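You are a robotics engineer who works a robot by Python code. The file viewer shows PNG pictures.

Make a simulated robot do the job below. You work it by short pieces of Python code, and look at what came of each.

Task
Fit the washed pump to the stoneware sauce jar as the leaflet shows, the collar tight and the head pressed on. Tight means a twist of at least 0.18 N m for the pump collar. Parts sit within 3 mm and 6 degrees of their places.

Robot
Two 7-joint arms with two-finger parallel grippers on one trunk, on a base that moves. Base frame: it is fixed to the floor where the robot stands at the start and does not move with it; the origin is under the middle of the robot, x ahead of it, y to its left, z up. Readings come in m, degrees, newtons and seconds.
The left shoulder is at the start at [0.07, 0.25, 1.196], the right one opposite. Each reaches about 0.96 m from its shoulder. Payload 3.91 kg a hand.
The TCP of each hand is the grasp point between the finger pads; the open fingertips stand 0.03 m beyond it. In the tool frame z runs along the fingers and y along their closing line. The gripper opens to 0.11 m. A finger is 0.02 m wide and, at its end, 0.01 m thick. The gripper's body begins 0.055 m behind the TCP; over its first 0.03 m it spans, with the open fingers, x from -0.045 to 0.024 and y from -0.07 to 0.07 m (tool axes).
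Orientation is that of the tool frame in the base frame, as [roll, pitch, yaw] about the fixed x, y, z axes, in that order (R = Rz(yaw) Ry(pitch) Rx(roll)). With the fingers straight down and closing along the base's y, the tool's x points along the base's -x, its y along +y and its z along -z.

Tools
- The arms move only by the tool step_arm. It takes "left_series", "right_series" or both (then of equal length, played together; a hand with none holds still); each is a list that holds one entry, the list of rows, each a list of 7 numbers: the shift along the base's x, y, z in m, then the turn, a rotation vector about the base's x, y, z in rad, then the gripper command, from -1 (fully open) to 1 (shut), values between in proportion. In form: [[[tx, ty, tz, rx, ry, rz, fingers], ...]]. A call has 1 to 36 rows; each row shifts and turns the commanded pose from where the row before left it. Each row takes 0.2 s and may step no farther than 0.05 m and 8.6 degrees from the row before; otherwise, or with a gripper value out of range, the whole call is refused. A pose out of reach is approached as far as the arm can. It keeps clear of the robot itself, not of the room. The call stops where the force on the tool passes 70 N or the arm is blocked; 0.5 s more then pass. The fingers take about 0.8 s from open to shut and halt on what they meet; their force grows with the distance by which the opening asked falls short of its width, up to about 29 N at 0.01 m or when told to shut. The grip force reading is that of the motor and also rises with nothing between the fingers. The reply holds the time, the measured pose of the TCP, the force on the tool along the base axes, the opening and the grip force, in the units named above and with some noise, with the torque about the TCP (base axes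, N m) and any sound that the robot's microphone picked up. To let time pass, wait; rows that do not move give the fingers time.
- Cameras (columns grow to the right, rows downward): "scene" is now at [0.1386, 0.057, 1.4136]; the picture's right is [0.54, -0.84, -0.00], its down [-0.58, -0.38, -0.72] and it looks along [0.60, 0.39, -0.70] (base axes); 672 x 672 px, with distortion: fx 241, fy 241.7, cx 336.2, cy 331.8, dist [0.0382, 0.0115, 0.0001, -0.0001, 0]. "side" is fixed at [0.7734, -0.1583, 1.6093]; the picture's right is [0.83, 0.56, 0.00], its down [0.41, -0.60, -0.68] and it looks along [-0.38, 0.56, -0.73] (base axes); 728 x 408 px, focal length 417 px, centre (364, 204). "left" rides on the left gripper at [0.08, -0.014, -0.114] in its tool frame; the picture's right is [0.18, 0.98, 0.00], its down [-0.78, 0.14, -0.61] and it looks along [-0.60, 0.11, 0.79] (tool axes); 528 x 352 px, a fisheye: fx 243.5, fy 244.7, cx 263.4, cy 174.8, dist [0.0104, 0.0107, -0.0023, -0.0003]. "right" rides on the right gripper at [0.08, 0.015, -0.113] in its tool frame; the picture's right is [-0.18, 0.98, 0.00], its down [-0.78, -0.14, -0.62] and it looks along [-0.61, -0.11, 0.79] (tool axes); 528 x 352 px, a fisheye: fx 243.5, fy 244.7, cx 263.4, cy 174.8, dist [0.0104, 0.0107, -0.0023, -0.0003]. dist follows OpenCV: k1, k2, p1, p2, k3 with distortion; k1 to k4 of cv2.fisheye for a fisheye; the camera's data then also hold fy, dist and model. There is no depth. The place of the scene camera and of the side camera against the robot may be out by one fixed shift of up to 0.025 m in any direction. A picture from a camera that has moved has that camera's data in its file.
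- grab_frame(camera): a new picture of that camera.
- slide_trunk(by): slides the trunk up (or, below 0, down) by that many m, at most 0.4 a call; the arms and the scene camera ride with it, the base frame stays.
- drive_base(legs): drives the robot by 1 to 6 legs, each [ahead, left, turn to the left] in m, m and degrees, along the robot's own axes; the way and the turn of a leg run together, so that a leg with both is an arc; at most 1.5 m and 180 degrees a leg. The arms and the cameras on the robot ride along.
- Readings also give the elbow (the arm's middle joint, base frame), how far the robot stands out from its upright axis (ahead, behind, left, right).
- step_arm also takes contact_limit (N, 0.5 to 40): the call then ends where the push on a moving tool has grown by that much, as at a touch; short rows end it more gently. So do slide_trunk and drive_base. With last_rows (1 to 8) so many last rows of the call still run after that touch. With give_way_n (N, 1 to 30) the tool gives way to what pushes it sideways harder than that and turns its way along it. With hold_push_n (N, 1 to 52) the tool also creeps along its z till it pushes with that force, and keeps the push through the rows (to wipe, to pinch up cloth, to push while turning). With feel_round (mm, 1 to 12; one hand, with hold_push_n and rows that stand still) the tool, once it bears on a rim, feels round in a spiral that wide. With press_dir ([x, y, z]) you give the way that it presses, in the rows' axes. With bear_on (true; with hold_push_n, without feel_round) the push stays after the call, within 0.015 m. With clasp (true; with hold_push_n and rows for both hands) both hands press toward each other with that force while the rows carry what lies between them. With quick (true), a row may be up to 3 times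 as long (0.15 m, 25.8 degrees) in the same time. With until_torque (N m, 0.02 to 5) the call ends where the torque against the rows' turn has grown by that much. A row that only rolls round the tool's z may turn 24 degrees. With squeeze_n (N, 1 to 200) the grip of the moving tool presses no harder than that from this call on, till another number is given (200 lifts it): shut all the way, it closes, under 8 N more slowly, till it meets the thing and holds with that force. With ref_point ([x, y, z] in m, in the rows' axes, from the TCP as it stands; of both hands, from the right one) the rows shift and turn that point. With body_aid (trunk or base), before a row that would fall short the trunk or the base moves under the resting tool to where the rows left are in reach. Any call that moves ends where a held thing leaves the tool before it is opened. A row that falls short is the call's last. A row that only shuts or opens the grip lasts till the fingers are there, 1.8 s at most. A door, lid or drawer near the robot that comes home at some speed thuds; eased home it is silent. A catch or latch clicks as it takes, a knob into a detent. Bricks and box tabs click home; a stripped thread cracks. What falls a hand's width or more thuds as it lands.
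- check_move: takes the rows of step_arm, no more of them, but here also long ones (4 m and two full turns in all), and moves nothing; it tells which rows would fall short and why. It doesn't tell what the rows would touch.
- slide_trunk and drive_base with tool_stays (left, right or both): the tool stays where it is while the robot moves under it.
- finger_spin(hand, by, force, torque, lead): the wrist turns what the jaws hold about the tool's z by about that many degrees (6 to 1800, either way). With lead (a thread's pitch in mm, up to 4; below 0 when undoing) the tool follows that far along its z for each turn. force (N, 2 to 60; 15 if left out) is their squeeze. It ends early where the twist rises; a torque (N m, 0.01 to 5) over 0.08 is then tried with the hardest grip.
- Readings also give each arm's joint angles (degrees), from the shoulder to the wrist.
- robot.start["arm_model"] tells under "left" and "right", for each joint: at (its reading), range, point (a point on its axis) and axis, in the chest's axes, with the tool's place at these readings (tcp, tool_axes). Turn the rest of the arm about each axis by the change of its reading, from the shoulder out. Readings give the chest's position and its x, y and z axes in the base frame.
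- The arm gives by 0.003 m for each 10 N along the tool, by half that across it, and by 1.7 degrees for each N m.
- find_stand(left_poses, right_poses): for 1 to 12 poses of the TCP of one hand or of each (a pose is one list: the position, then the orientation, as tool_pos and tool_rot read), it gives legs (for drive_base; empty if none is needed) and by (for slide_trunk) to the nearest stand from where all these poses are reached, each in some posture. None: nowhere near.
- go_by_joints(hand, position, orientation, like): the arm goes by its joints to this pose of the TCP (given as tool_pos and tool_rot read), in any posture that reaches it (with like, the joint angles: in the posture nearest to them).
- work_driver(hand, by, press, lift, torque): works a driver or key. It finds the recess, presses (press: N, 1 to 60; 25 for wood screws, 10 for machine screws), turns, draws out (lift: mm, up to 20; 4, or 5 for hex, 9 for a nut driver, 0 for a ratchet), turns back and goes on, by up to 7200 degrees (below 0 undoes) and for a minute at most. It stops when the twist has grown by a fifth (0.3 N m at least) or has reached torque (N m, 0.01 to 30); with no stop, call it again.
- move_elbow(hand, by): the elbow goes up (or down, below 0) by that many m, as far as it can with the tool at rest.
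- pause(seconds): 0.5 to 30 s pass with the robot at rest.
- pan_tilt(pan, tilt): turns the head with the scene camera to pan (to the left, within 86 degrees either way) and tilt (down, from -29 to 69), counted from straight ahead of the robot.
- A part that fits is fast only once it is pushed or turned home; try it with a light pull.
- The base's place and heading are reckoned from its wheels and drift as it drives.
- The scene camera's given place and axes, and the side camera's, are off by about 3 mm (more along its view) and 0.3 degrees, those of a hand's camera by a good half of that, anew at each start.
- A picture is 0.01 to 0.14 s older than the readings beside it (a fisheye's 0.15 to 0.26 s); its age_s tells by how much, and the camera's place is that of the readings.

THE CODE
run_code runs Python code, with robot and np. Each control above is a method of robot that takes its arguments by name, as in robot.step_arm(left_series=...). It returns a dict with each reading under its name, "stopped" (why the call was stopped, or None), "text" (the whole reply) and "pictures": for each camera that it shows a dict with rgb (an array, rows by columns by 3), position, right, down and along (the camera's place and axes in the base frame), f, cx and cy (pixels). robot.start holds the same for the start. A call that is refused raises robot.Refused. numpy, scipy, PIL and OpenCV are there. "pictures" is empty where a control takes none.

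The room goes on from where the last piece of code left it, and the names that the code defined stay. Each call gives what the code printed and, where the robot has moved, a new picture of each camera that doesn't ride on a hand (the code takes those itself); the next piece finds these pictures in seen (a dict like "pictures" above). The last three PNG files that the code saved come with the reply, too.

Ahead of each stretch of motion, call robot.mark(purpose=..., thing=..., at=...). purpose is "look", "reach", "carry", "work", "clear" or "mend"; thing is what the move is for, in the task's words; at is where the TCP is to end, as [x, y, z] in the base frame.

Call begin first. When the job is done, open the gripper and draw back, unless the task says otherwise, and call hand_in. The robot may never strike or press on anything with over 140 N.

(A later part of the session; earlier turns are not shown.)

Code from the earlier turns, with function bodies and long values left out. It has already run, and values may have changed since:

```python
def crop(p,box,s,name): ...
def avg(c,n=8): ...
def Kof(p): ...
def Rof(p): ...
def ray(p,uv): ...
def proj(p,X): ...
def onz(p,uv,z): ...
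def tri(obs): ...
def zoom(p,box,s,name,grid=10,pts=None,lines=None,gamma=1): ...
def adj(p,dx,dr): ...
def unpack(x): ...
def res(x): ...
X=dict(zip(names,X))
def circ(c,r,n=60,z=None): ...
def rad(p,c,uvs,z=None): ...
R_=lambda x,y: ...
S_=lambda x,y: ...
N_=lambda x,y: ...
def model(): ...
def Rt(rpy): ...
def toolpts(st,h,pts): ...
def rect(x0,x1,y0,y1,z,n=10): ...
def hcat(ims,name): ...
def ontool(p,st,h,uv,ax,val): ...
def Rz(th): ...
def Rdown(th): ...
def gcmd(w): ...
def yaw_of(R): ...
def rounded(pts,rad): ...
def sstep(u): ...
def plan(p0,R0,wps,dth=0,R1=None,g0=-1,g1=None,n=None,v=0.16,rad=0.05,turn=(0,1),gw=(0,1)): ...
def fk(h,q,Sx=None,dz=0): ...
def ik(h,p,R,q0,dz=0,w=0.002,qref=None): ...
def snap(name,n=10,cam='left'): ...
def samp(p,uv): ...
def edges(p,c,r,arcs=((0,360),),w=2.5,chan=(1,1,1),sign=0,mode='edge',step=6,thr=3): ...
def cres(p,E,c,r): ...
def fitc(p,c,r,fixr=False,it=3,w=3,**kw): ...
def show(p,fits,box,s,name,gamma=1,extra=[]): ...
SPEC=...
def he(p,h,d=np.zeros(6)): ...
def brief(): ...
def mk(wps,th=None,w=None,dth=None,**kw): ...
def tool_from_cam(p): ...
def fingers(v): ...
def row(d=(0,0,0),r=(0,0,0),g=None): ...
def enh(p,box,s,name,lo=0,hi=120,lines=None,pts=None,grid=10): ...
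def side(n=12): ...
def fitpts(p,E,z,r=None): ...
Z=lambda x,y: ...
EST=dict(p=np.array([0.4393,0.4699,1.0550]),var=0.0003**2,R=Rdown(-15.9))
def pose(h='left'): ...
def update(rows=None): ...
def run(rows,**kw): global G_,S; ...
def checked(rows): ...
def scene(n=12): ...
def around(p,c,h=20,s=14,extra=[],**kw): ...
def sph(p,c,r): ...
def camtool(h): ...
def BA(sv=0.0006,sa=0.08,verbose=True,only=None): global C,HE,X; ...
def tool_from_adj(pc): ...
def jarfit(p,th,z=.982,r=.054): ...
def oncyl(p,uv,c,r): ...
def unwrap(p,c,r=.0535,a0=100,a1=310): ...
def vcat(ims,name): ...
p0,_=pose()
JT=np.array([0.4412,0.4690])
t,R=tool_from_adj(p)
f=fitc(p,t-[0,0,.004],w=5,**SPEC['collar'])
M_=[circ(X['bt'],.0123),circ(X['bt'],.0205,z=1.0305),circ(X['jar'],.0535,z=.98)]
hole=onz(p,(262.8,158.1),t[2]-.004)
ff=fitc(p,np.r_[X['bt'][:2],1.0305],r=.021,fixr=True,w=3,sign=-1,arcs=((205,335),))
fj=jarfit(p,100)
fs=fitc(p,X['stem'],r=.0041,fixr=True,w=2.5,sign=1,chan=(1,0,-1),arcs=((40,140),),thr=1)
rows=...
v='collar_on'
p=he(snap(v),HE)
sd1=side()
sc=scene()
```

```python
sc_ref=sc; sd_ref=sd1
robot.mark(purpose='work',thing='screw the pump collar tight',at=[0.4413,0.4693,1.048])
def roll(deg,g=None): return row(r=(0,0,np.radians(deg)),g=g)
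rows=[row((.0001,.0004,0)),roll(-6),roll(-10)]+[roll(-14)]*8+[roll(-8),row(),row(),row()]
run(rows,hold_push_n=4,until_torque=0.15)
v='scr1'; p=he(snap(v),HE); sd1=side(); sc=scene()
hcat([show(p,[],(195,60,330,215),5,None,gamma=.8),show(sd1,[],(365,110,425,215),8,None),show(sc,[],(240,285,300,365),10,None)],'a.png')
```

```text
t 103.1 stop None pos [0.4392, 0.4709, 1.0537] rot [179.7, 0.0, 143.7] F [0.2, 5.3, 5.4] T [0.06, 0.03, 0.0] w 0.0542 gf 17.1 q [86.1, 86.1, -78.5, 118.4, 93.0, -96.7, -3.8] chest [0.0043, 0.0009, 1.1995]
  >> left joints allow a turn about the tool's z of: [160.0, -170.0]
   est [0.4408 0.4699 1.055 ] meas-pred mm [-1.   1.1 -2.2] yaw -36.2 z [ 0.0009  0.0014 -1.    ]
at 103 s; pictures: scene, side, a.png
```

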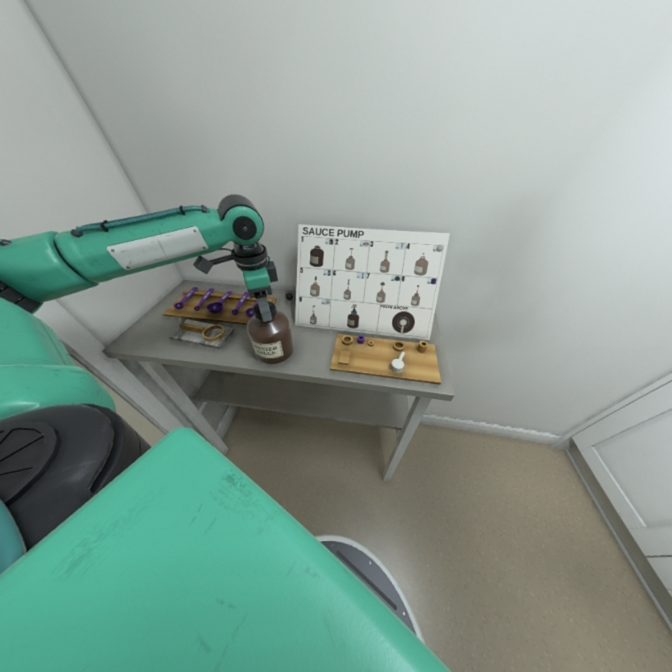

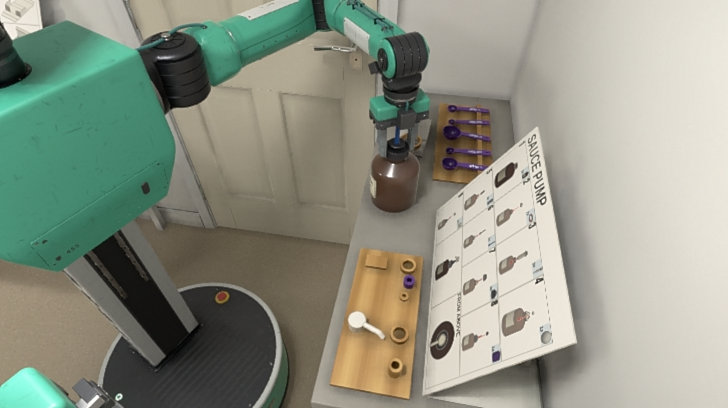

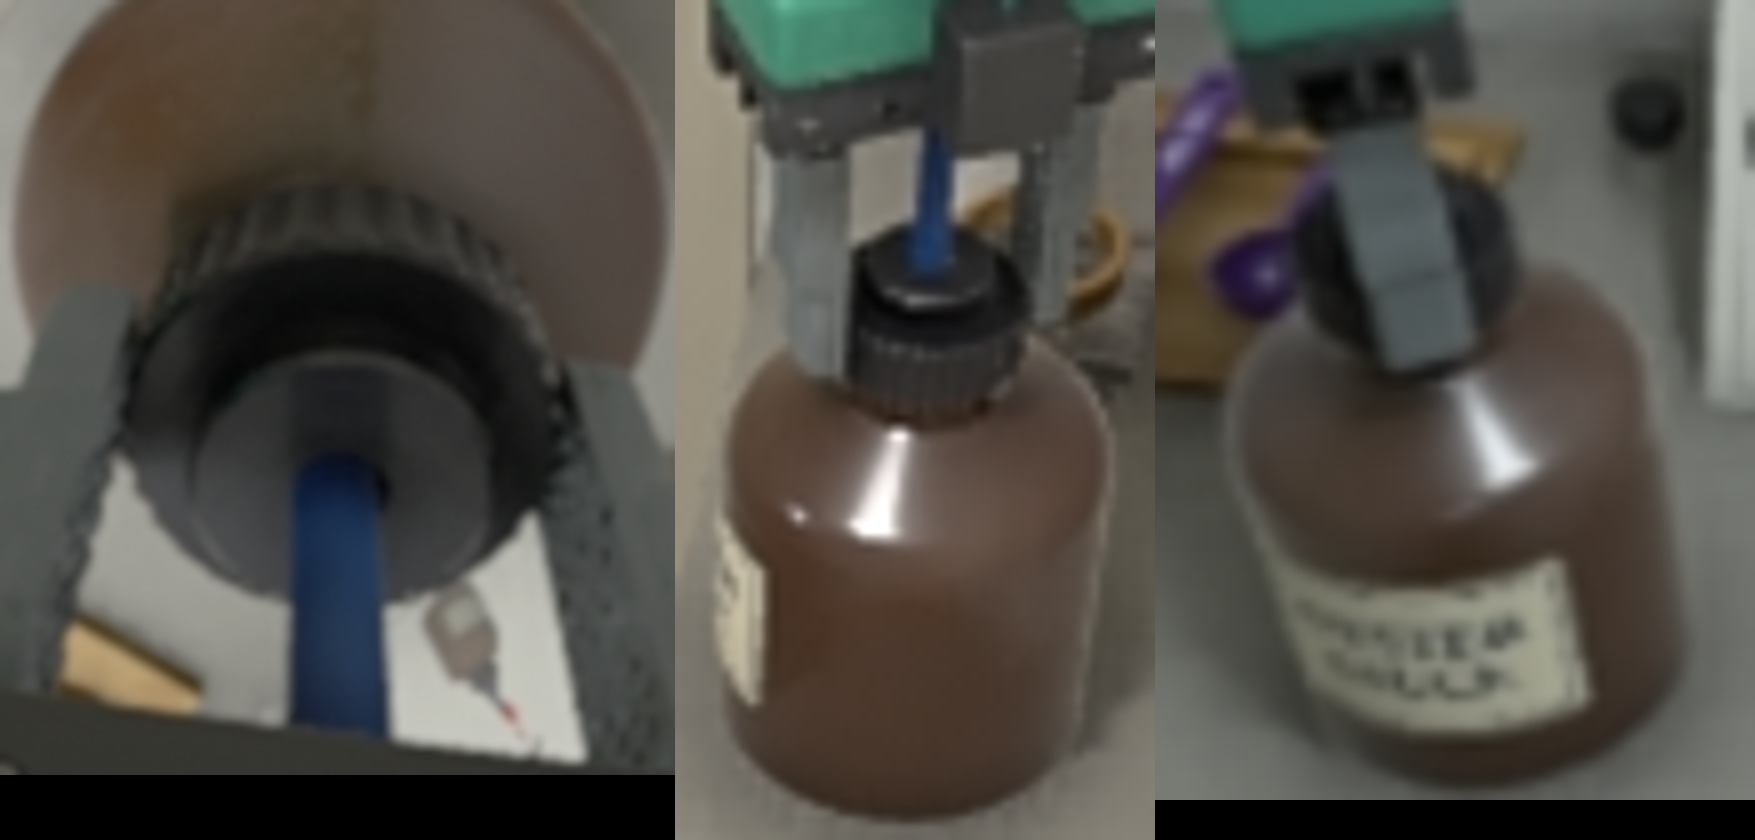

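```python
EST['p'][2]=1.0537
rows=[row((0,.0007,0),r=(0,0,np.radians(-6))),roll(-12)]+[roll(-16)]*7+[roll(-12),roll(-6),row(),row()]
run(rows,hold_push_n=4,until_torque=0.15)
v='scr2'; p=he(snap(v),HE); sd1=side(); sc=scene()
hcat([show(p,[],(195,60,330,215),5,None,gamma=.8),show(sd1,[],(365,110,425,215),8,None),show(sc,[],(240,285,300,365),10,None)],'a.png')
```

```text
t 105.9 stop None pos [0.4418, 0.4693, 1.0524] rot [179.9, 0.0, -4.2] F [2.8, 2.7, 6.1] T [0.05, 0.06, 0.01] w 0.0542 gf 17.7 q [79.2, 86.1, -71.5, 118.3, 93.0, -96.9, -152.0] chest [0.0044, 0.0005, 1.1994]
  >> left joints allow a turn about the tool's z of: [20.0, -320.0]
   est [0.441  0.4703 1.0532] meas-pred mm [ 0.5 -0.9 -1.4] yaw 175.8 z [ 0.0003 -0.0016 -1.    ]
at 106 s; pictures: scene, side, a.png
```

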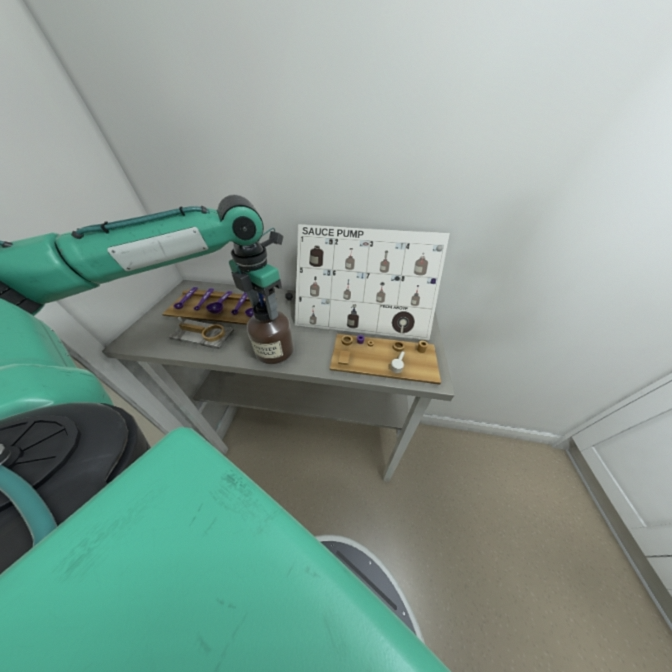

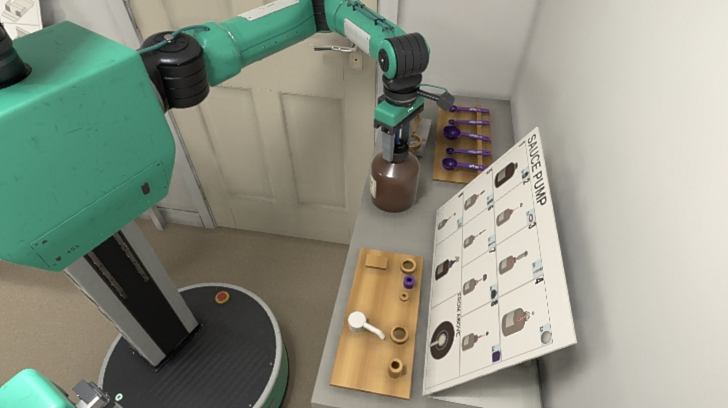

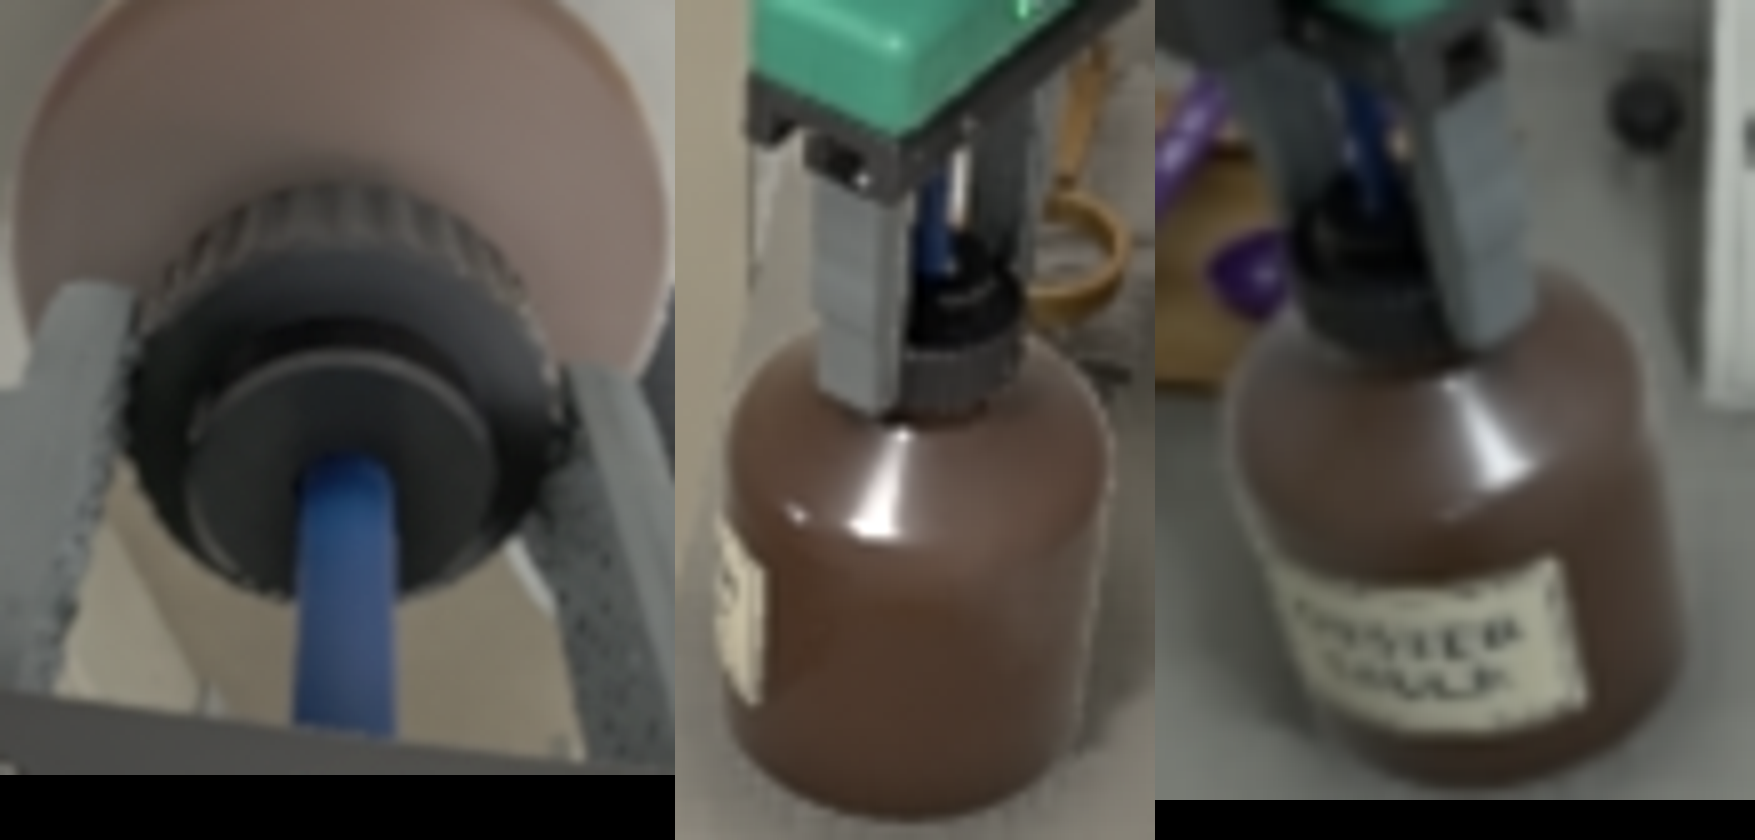

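```python
EST['p'][2]=1.0524
g=gcmd(.066)
def regrip(back,shift=(0,0,.0012)):
    n=int(np.ceil((back-24)/23.)); mid=(back-24)/n
    rows=[row(shift,g=g),row(g=g),roll(12,g)]+[roll(mid,g)]*n+[roll(12,g),row(g=gcmd(.060)),row(g=1)]
    run(rows,squeeze_n=200)
regrip(288,(.0003,.0003,.0012))
v='scr3'; p=he(snap(v),HE); sd1=side()
hcat([show(p,[],(195,60,330,215),5,None,gamma=.8),show(sd1,[],(365,110,425,215),8,None)],'a.png')
```

```text
t 110.7 stop None pos [0.4398, 0.4692, 1.0513] rot [-179.8, 0.1, -76.2] F [-1.2, 0.4, -0.6] T [0.06, -0.05, -0.02] w 0.0538 gf 28.9 q [70.5, 85.8, -63.0, 118.5, 92.1, -97.2, 136.2] chest [0.0037, 0.0004, 1.2019]
  >> left joints allow a turn about the tool's z of: [300.0, -30.0]
   est [0.4411 0.4701 1.053 ] meas-pred mm [-0.6 -1.6 -1.8] yaw 103.81 z [ 0.001   0.0008 -1.    ]
at 111 s; pictures: scene, side, a.png
```

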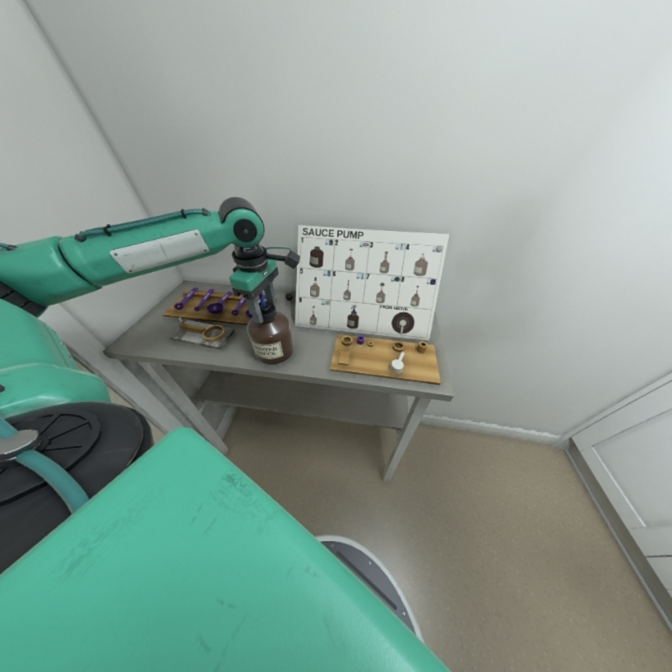

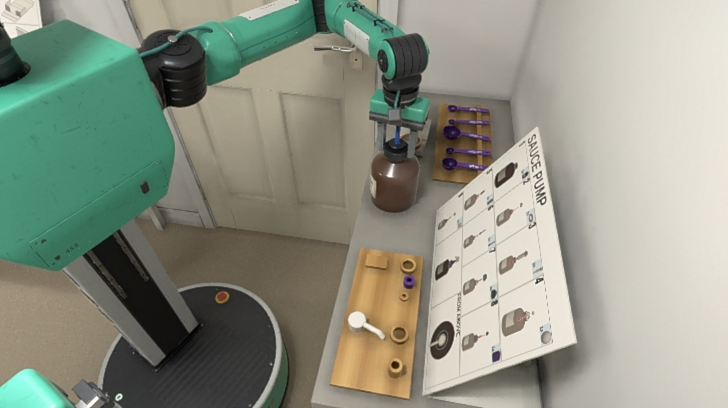

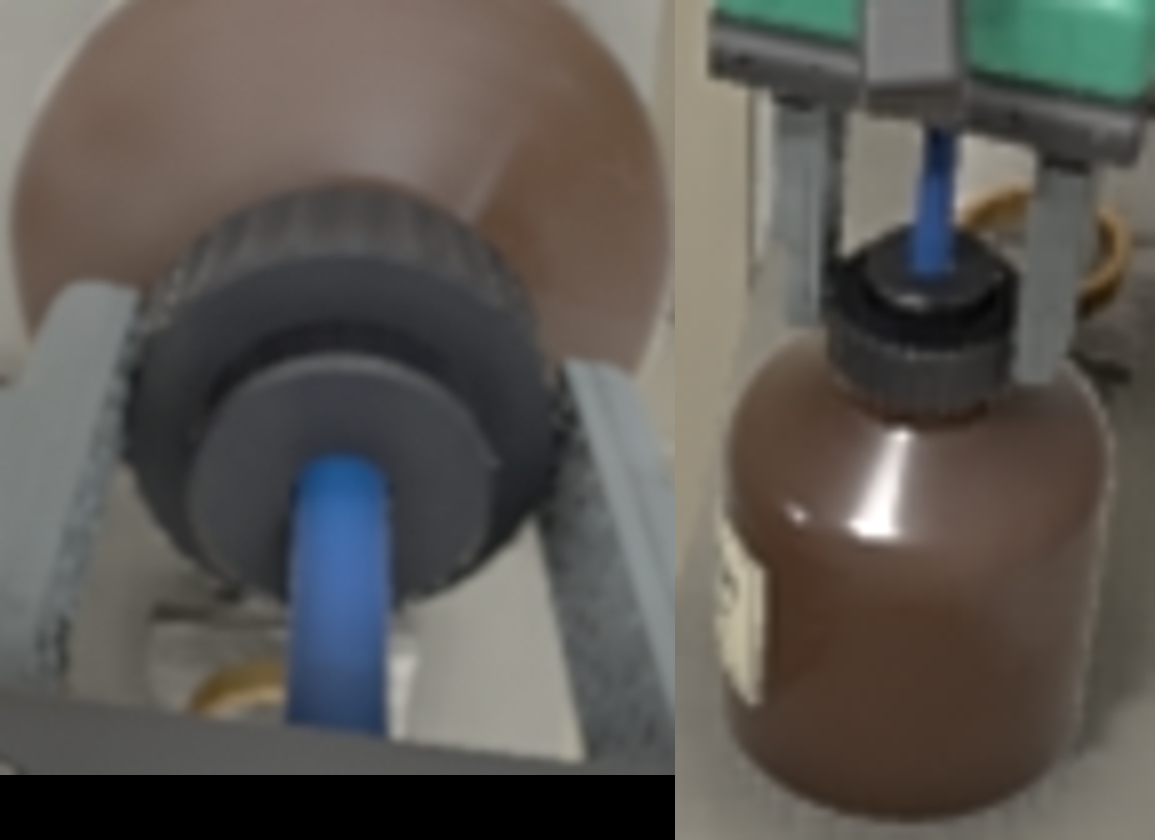

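```python
EST['p'][2]=1.0518
rows=[roll(-6)]+[roll(-12)]*23+[roll(-6),row(),row()]
run(rows,hold_push_n=4,until_torque=0.10)
v='scr4'; p=he(snap(v),HE); sd1=side(); sc=scene()
hcat([show(p,[],(195,60,330,215),5,None,gamma=.8),show(sd1,[],(365,110,425,215),8,None),show(sc,[],(240,285,300,365),10,None)],'a.png')
```

```text
t 116.3 stop None pos [0.4423, 0.4688, 1.05] rot [-179.9, 0.1, -4.2] F [1.5, 1.3, 3.6] T [0.05, 0.0, 0.05] w 0.0538 gf 29.2 q [61.2, 85.3, -53.4, 118.4, 91.5, -98.0, -151.8] chest [0.004, 0.0005, 1.2019]
  >> left joints allow a turn about the tool's z of: [20.0, -320.0]
   est [0.4412 0.4699 1.0492] meas-pred mm [ 0.5 -0.5 -2.6] yaw 175.8 z [-0.0009  0.0019 -1.    ]
at 116 s; pictures: scene, side, a.png
```

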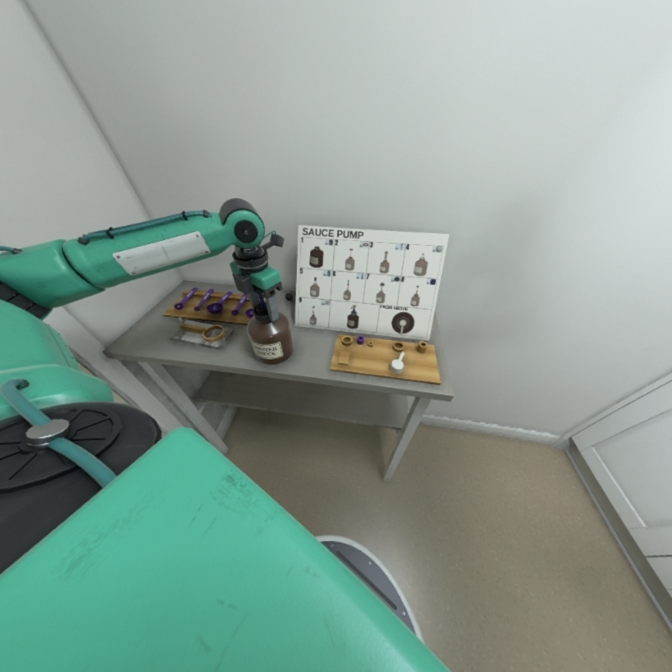

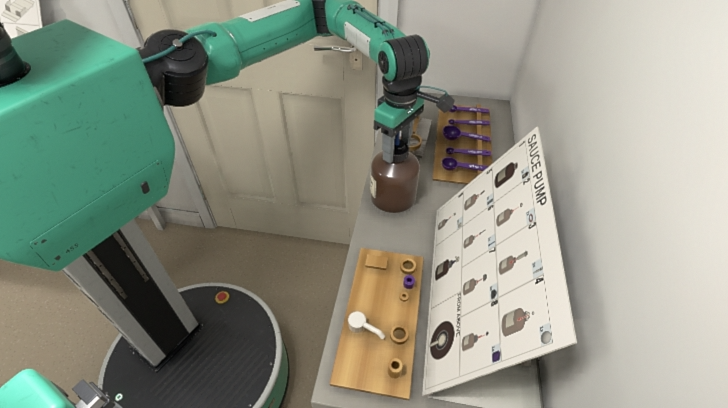

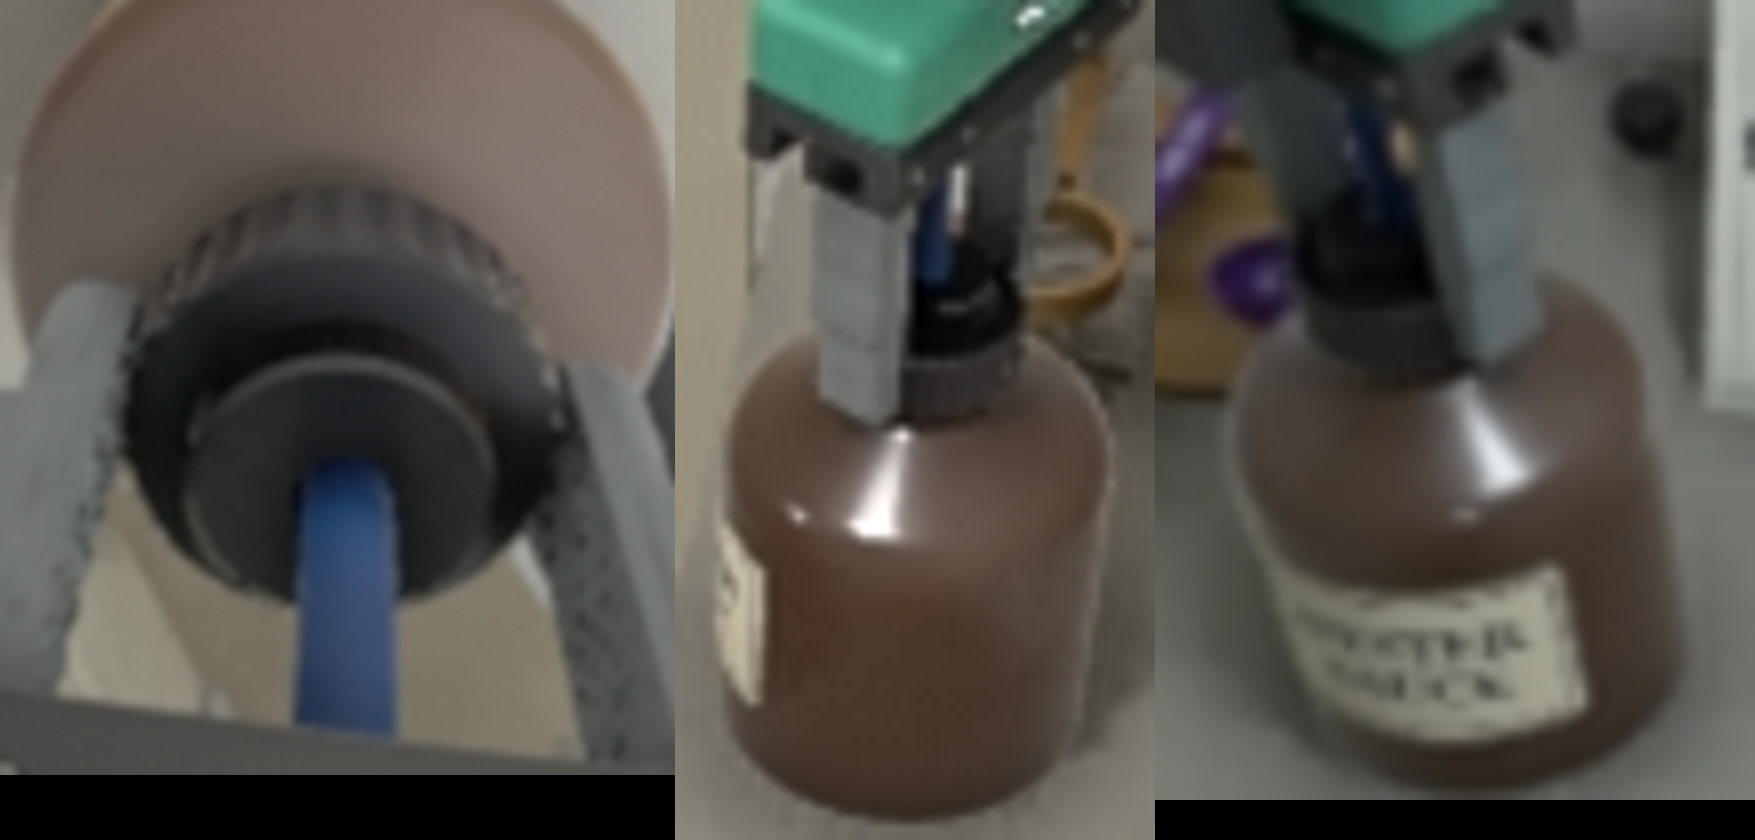

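```python
regrip(200,(.0002,.0001,.0015))
rows=[roll(-4)]+[roll(-6)]*32+[row(),row()]
run(rows,hold_push_n=4,until_torque=0.14)
v='scr5'; p=he(snap(v),HE); sd1=side(); sc=scene()
hcat([show(p,[],(195,60,330,215),5,None,gamma=.8),show(sd1,[],(365,110,425,215),8,None),show(sc,[],(240,285,300,365),10,None)],'a.png')
```

```text
t 120.3 stop None pos [0.443, 0.4702, 1.0493] rot [-179.7, 0.1, -164.0] F [-1.7, -0.4, -0.3] T [0.0, -0.05, 0.0] w 0.0541 gf 28.9 q [56.5, 85.2, -48.5, 118.2, 91.5, -98.0, 48.1] chest [0.0038, 0.0003, 1.2019]
  >> left joints allow a turn about the tool's z of: [220.0, -120.0]
   est [0.4418 0.4699 1.0503] meas-pred mm [ 1.3 -0.5 -1.3] yaw 15.9 z [ 0.0023 -0.0029 -1.    ]
t 126.9 stop stopped in row 31 (left hand): the torque grew by the amount asked; the commanded pose is now the measured one pos [0.442, 0.4706, 1.047] rot [-179.7, 0.4, 23.9] F [0.6, -0.7, 0.8] T [0.1, 0.0, -0.18] w 0.0541 gf 29.3 q [52.4, 84.7, -44.2, 118.0, 91.1, -99.1, -124.1] chest [0.0041, 0.0003, 1.2018]
  >> left joints allow a turn about the tool's z of: [40.0, -290.0]
  >> stopped in row 31 (left hand): the torque grew by the amount asked; the commanded pose is now the measured one
   est [0.4419 0.4701 1.0473] meas-pred mm [ 0.5  0.6 -2.9] yaw -156.18 z [-0.0071  0.0021 -1.    ]
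at 127 s; pictures: scene, side, a.png
```

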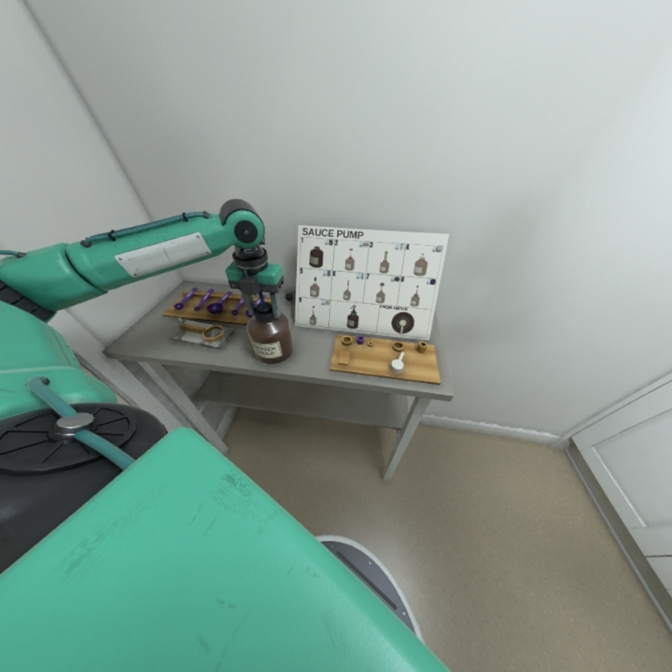

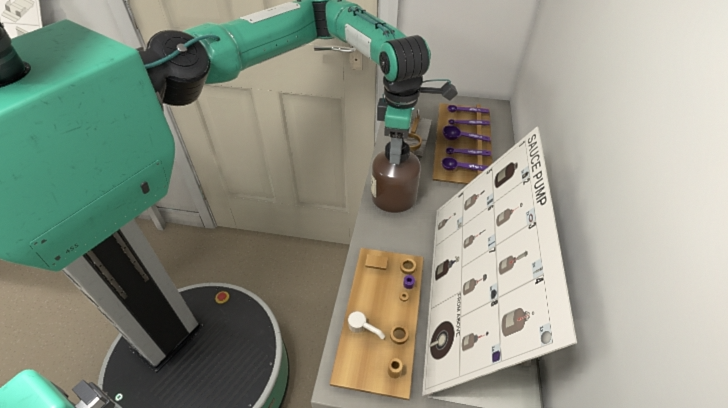

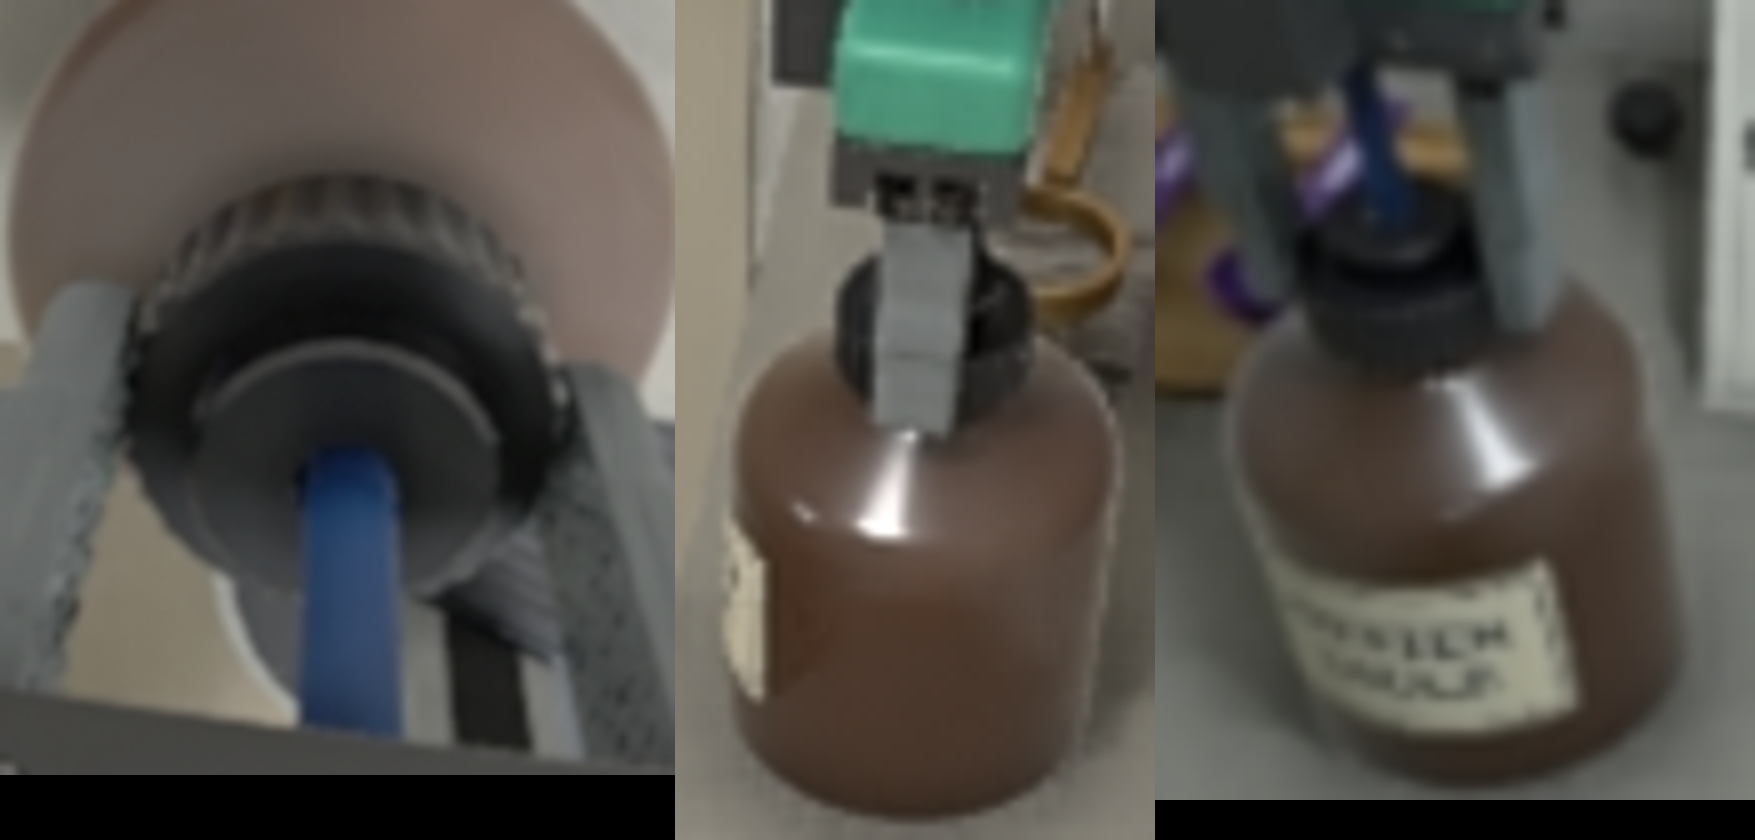

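```python
sd_a=sd1
rows=[roll(-.4),row(),row(),row()]+[roll(-.4)]*5+[row(),row(),row()]
run(rows,hold_push_n=12,until_torque=0.5,bear_on=True)
v='scr6'; p=he(snap(v),HE); sd1=side(); sc=scene()
hcat([show(q,[],(365,140,425,215),9,None) for q in (sd_ref,sd_a,sd1)],'a.png')
```

```text
t 130.3 stop None pos [0.4419, 0.4706, 1.0469] rot [-179.9, 0.1, 21.9] F [1.3, 1.3, 11.5] T [0.18, -0.05, 0.1] w 0.0541 gf 28.5 q [52.2, 84.7, -44.1, 118.0, 90.9, -98.9, -126.1] chest [0.003, 0.0007, 1.2009]
  >> left joints allow a turn about the tool's z of: [40.0, -290.0]
   est [0.4417 0.4703 1.0474] meas-pred mm [-0.8  0.9  0.1] yaw -158.33 z [-0.0047  0.002  -1.    ]
at 130 s; pictures: scene, side, a.png
```

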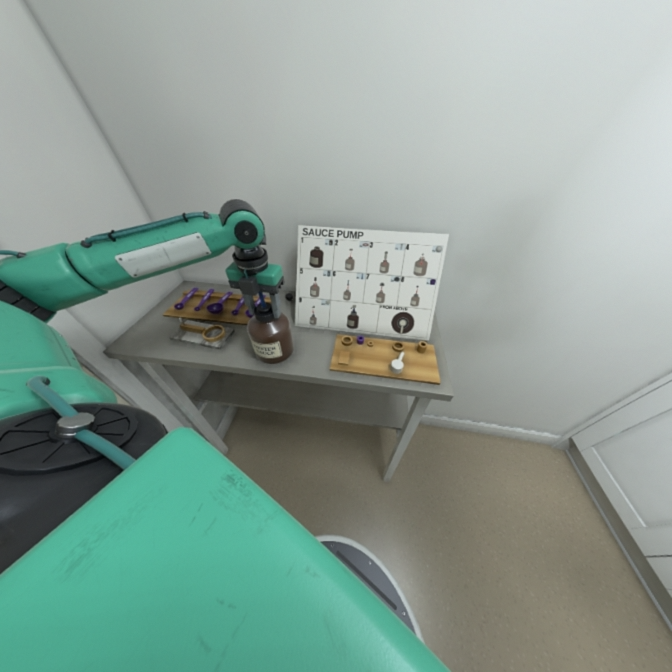

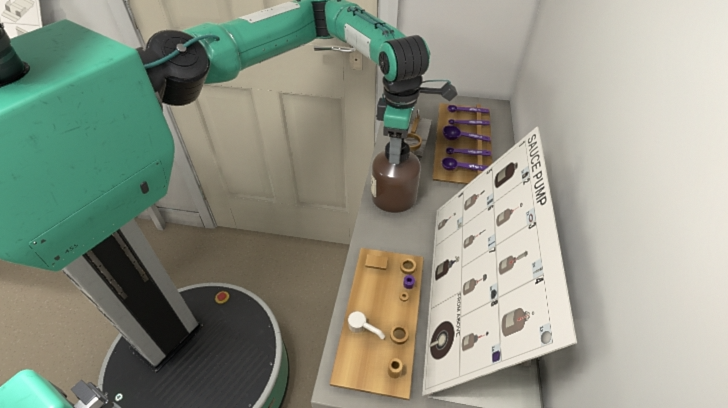

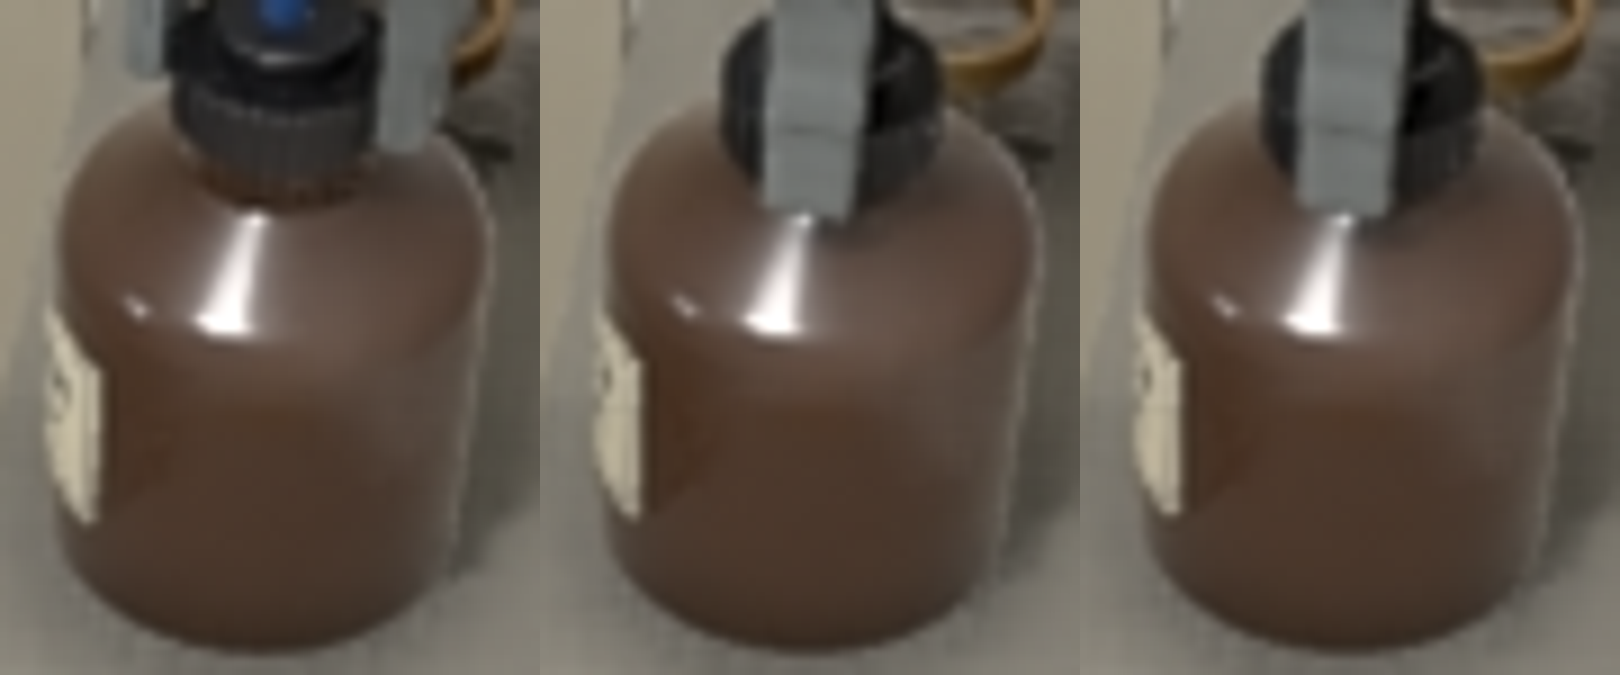

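```python
sd_b=sd1
rows=[roll(-.4)]*5+[row(),row(),row()]
run(rows,hold_push_n=12,until_torque=0.35,bear_on=True)
v='scr7'; p=he(snap(v),HE); sd1=side(); sc=scene()
hcat([show(q,[],(365,140,425,215),9,None) for q in (sd_a,sd_b,sd1)],'a.png')
```

```text
t 133.2 stop None pos [0.4418, 0.4706, 1.0469] rot [-179.8, 0.1, 19.9] F [2.2, 1.5, 13.7] T [0.01, 0.05, 0.17] w 0.0541 gf 29.1 q [52.0, 84.8, -44.0, 118.1, 90.8, -98.7, -127.9] chest [0.0028, 0.0006, 1.201]
  >> left joints allow a turn about the tool's z of: [40.0, -300.0]
   est [0.4417 0.4705 1.0475] meas-pred mm [-0.1  0.8  0.3] yaw -160.17 z [-0.0037  0.0028 -1.    ]
at 133 s; pictures: scene, side, a.png
```

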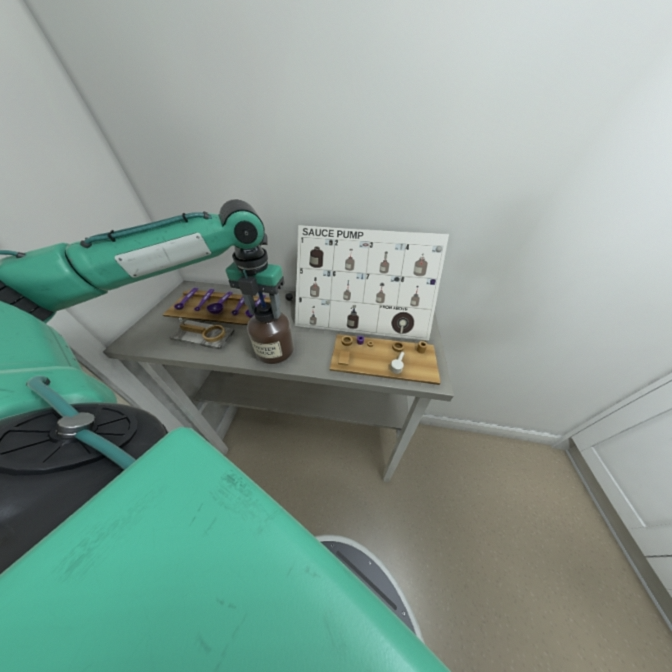

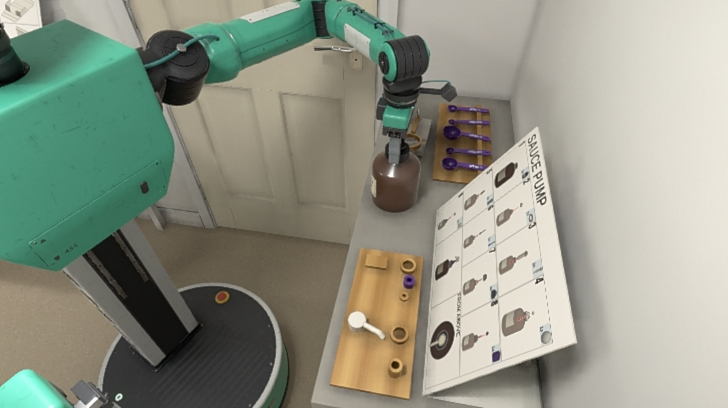

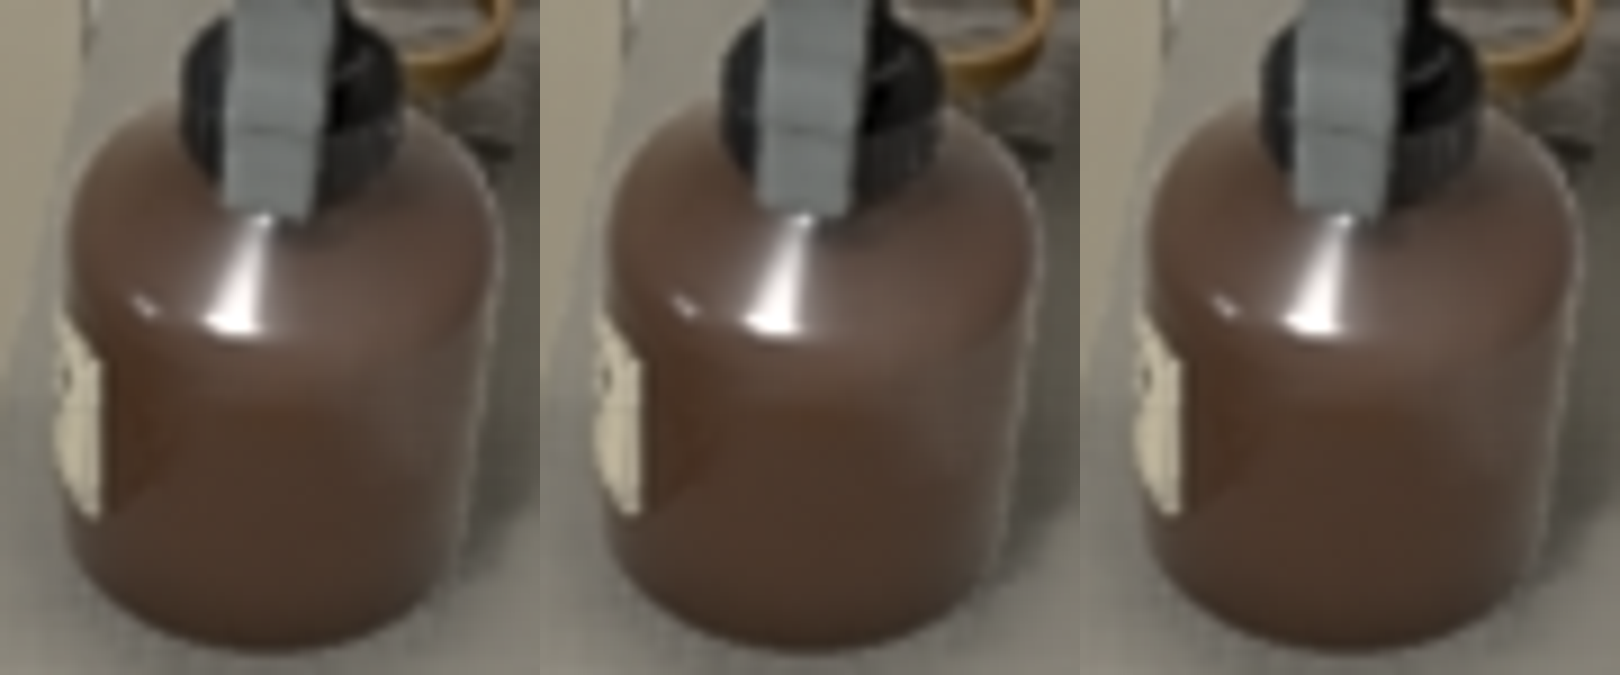

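```python
sd_c=sd1
rows=[roll(-.5)]*6+[row(),row(),row()]
run(rows,hold_push_n=12,until_torque=0.22,bear_on=True)
v='scr8'; p=he(snap(v),HE); sd1=side(); sc=scene()
hcat([show(q,[],(365,140,425,215),9,None) for q in (sd_b,sd_c,sd1)],'a.png')
```

```text
t 135.2 stop stopped in row 5 (left hand): the torque grew by the amount asked; the commanded pose is now the measured one pos [0.4417, 0.4706, 1.0468] rot [-179.8, -0.1, 18.1] F [-1.1, -0.3, 0.1] T [-0.05, -0.04, -0.04] w 0.0541 gf 28.5 q [52.0, 84.8, -43.9, 118.3, 90.8, -98.8, -129.7] chest [0.0041, 0.0008, 1.2018]
  >> left joints allow a turn about the tool's z of: [40.0, -300.0]
  >> stopped in row 5 (left hand): the torque grew by the amount asked; the commanded pose is now the measured one
   est [0.4415 0.4705 1.0475] meas-pred mm [-0.5 -0.1  0. ] yaw -161.89 z [ 0.0009  0.0041 -1.    ]
at 135 s; pictures: scene, side, a.png
```

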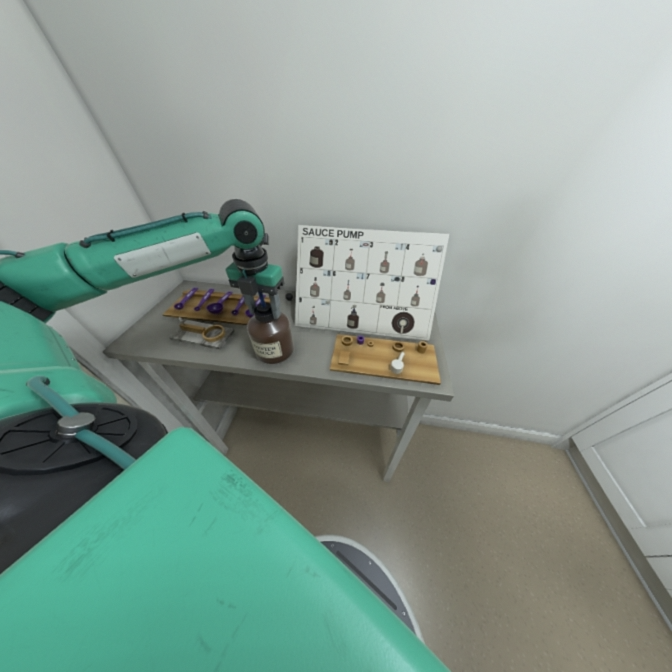

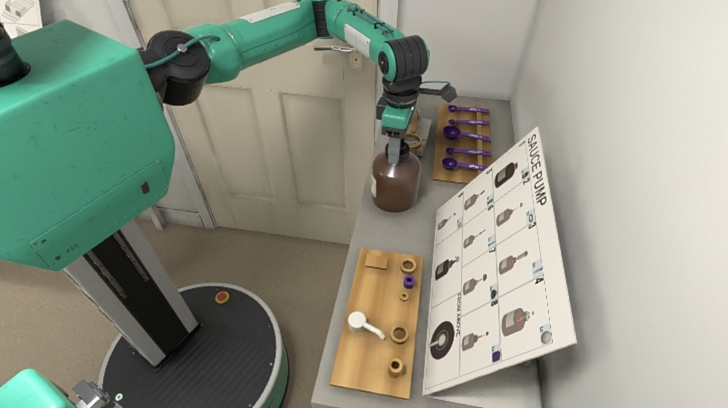

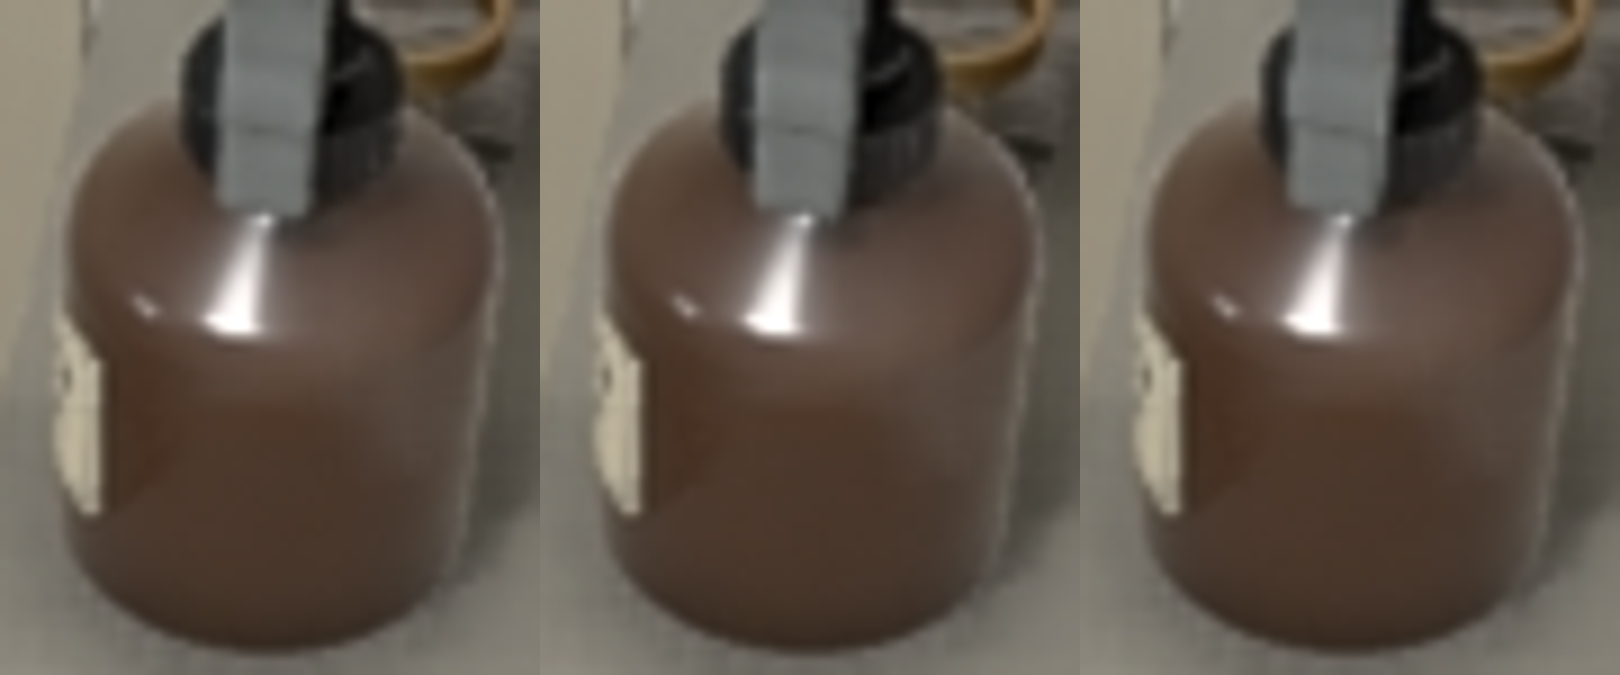

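```python
rows=[row(),row(),row(),row()]+[roll(-.5)]*5+[row(),row(),row()]
run(rows,hold_push_n=12,until_torque=0.55,bear_on=True)
v='scr9'; p=he(snap(v),HE); sd1=side(); sc=scene()
hcat([show(q,[],(365,140,425,215),9,None) for q in (sd_b,sd_c,sd1)],'a.png')
```

```text
t 138.2 stop None pos [0.4418, 0.4707, 1.0466] rot [-179.9, -0.4, 16.6] F [-1.0, 1.5, 13.1] T [0.06, 0.05, 0.27] w 0.054 gf 29.2 q [51.7, 85.0, -43.8, 118.2, 90.6, -98.2, -131.4] chest [0.0007, -0.0006, 1.2022]
  >> left joints allow a turn about the tool's z of: [40.0, -300.0]
   est [0.4416 0.4704 1.0475] meas-pred mm [ 0.  -0.2  0. ] yaw -163.39 z [ 0.006   0.0035 -1.    ]
at 138 s; pictures: scene, side, a.png
```

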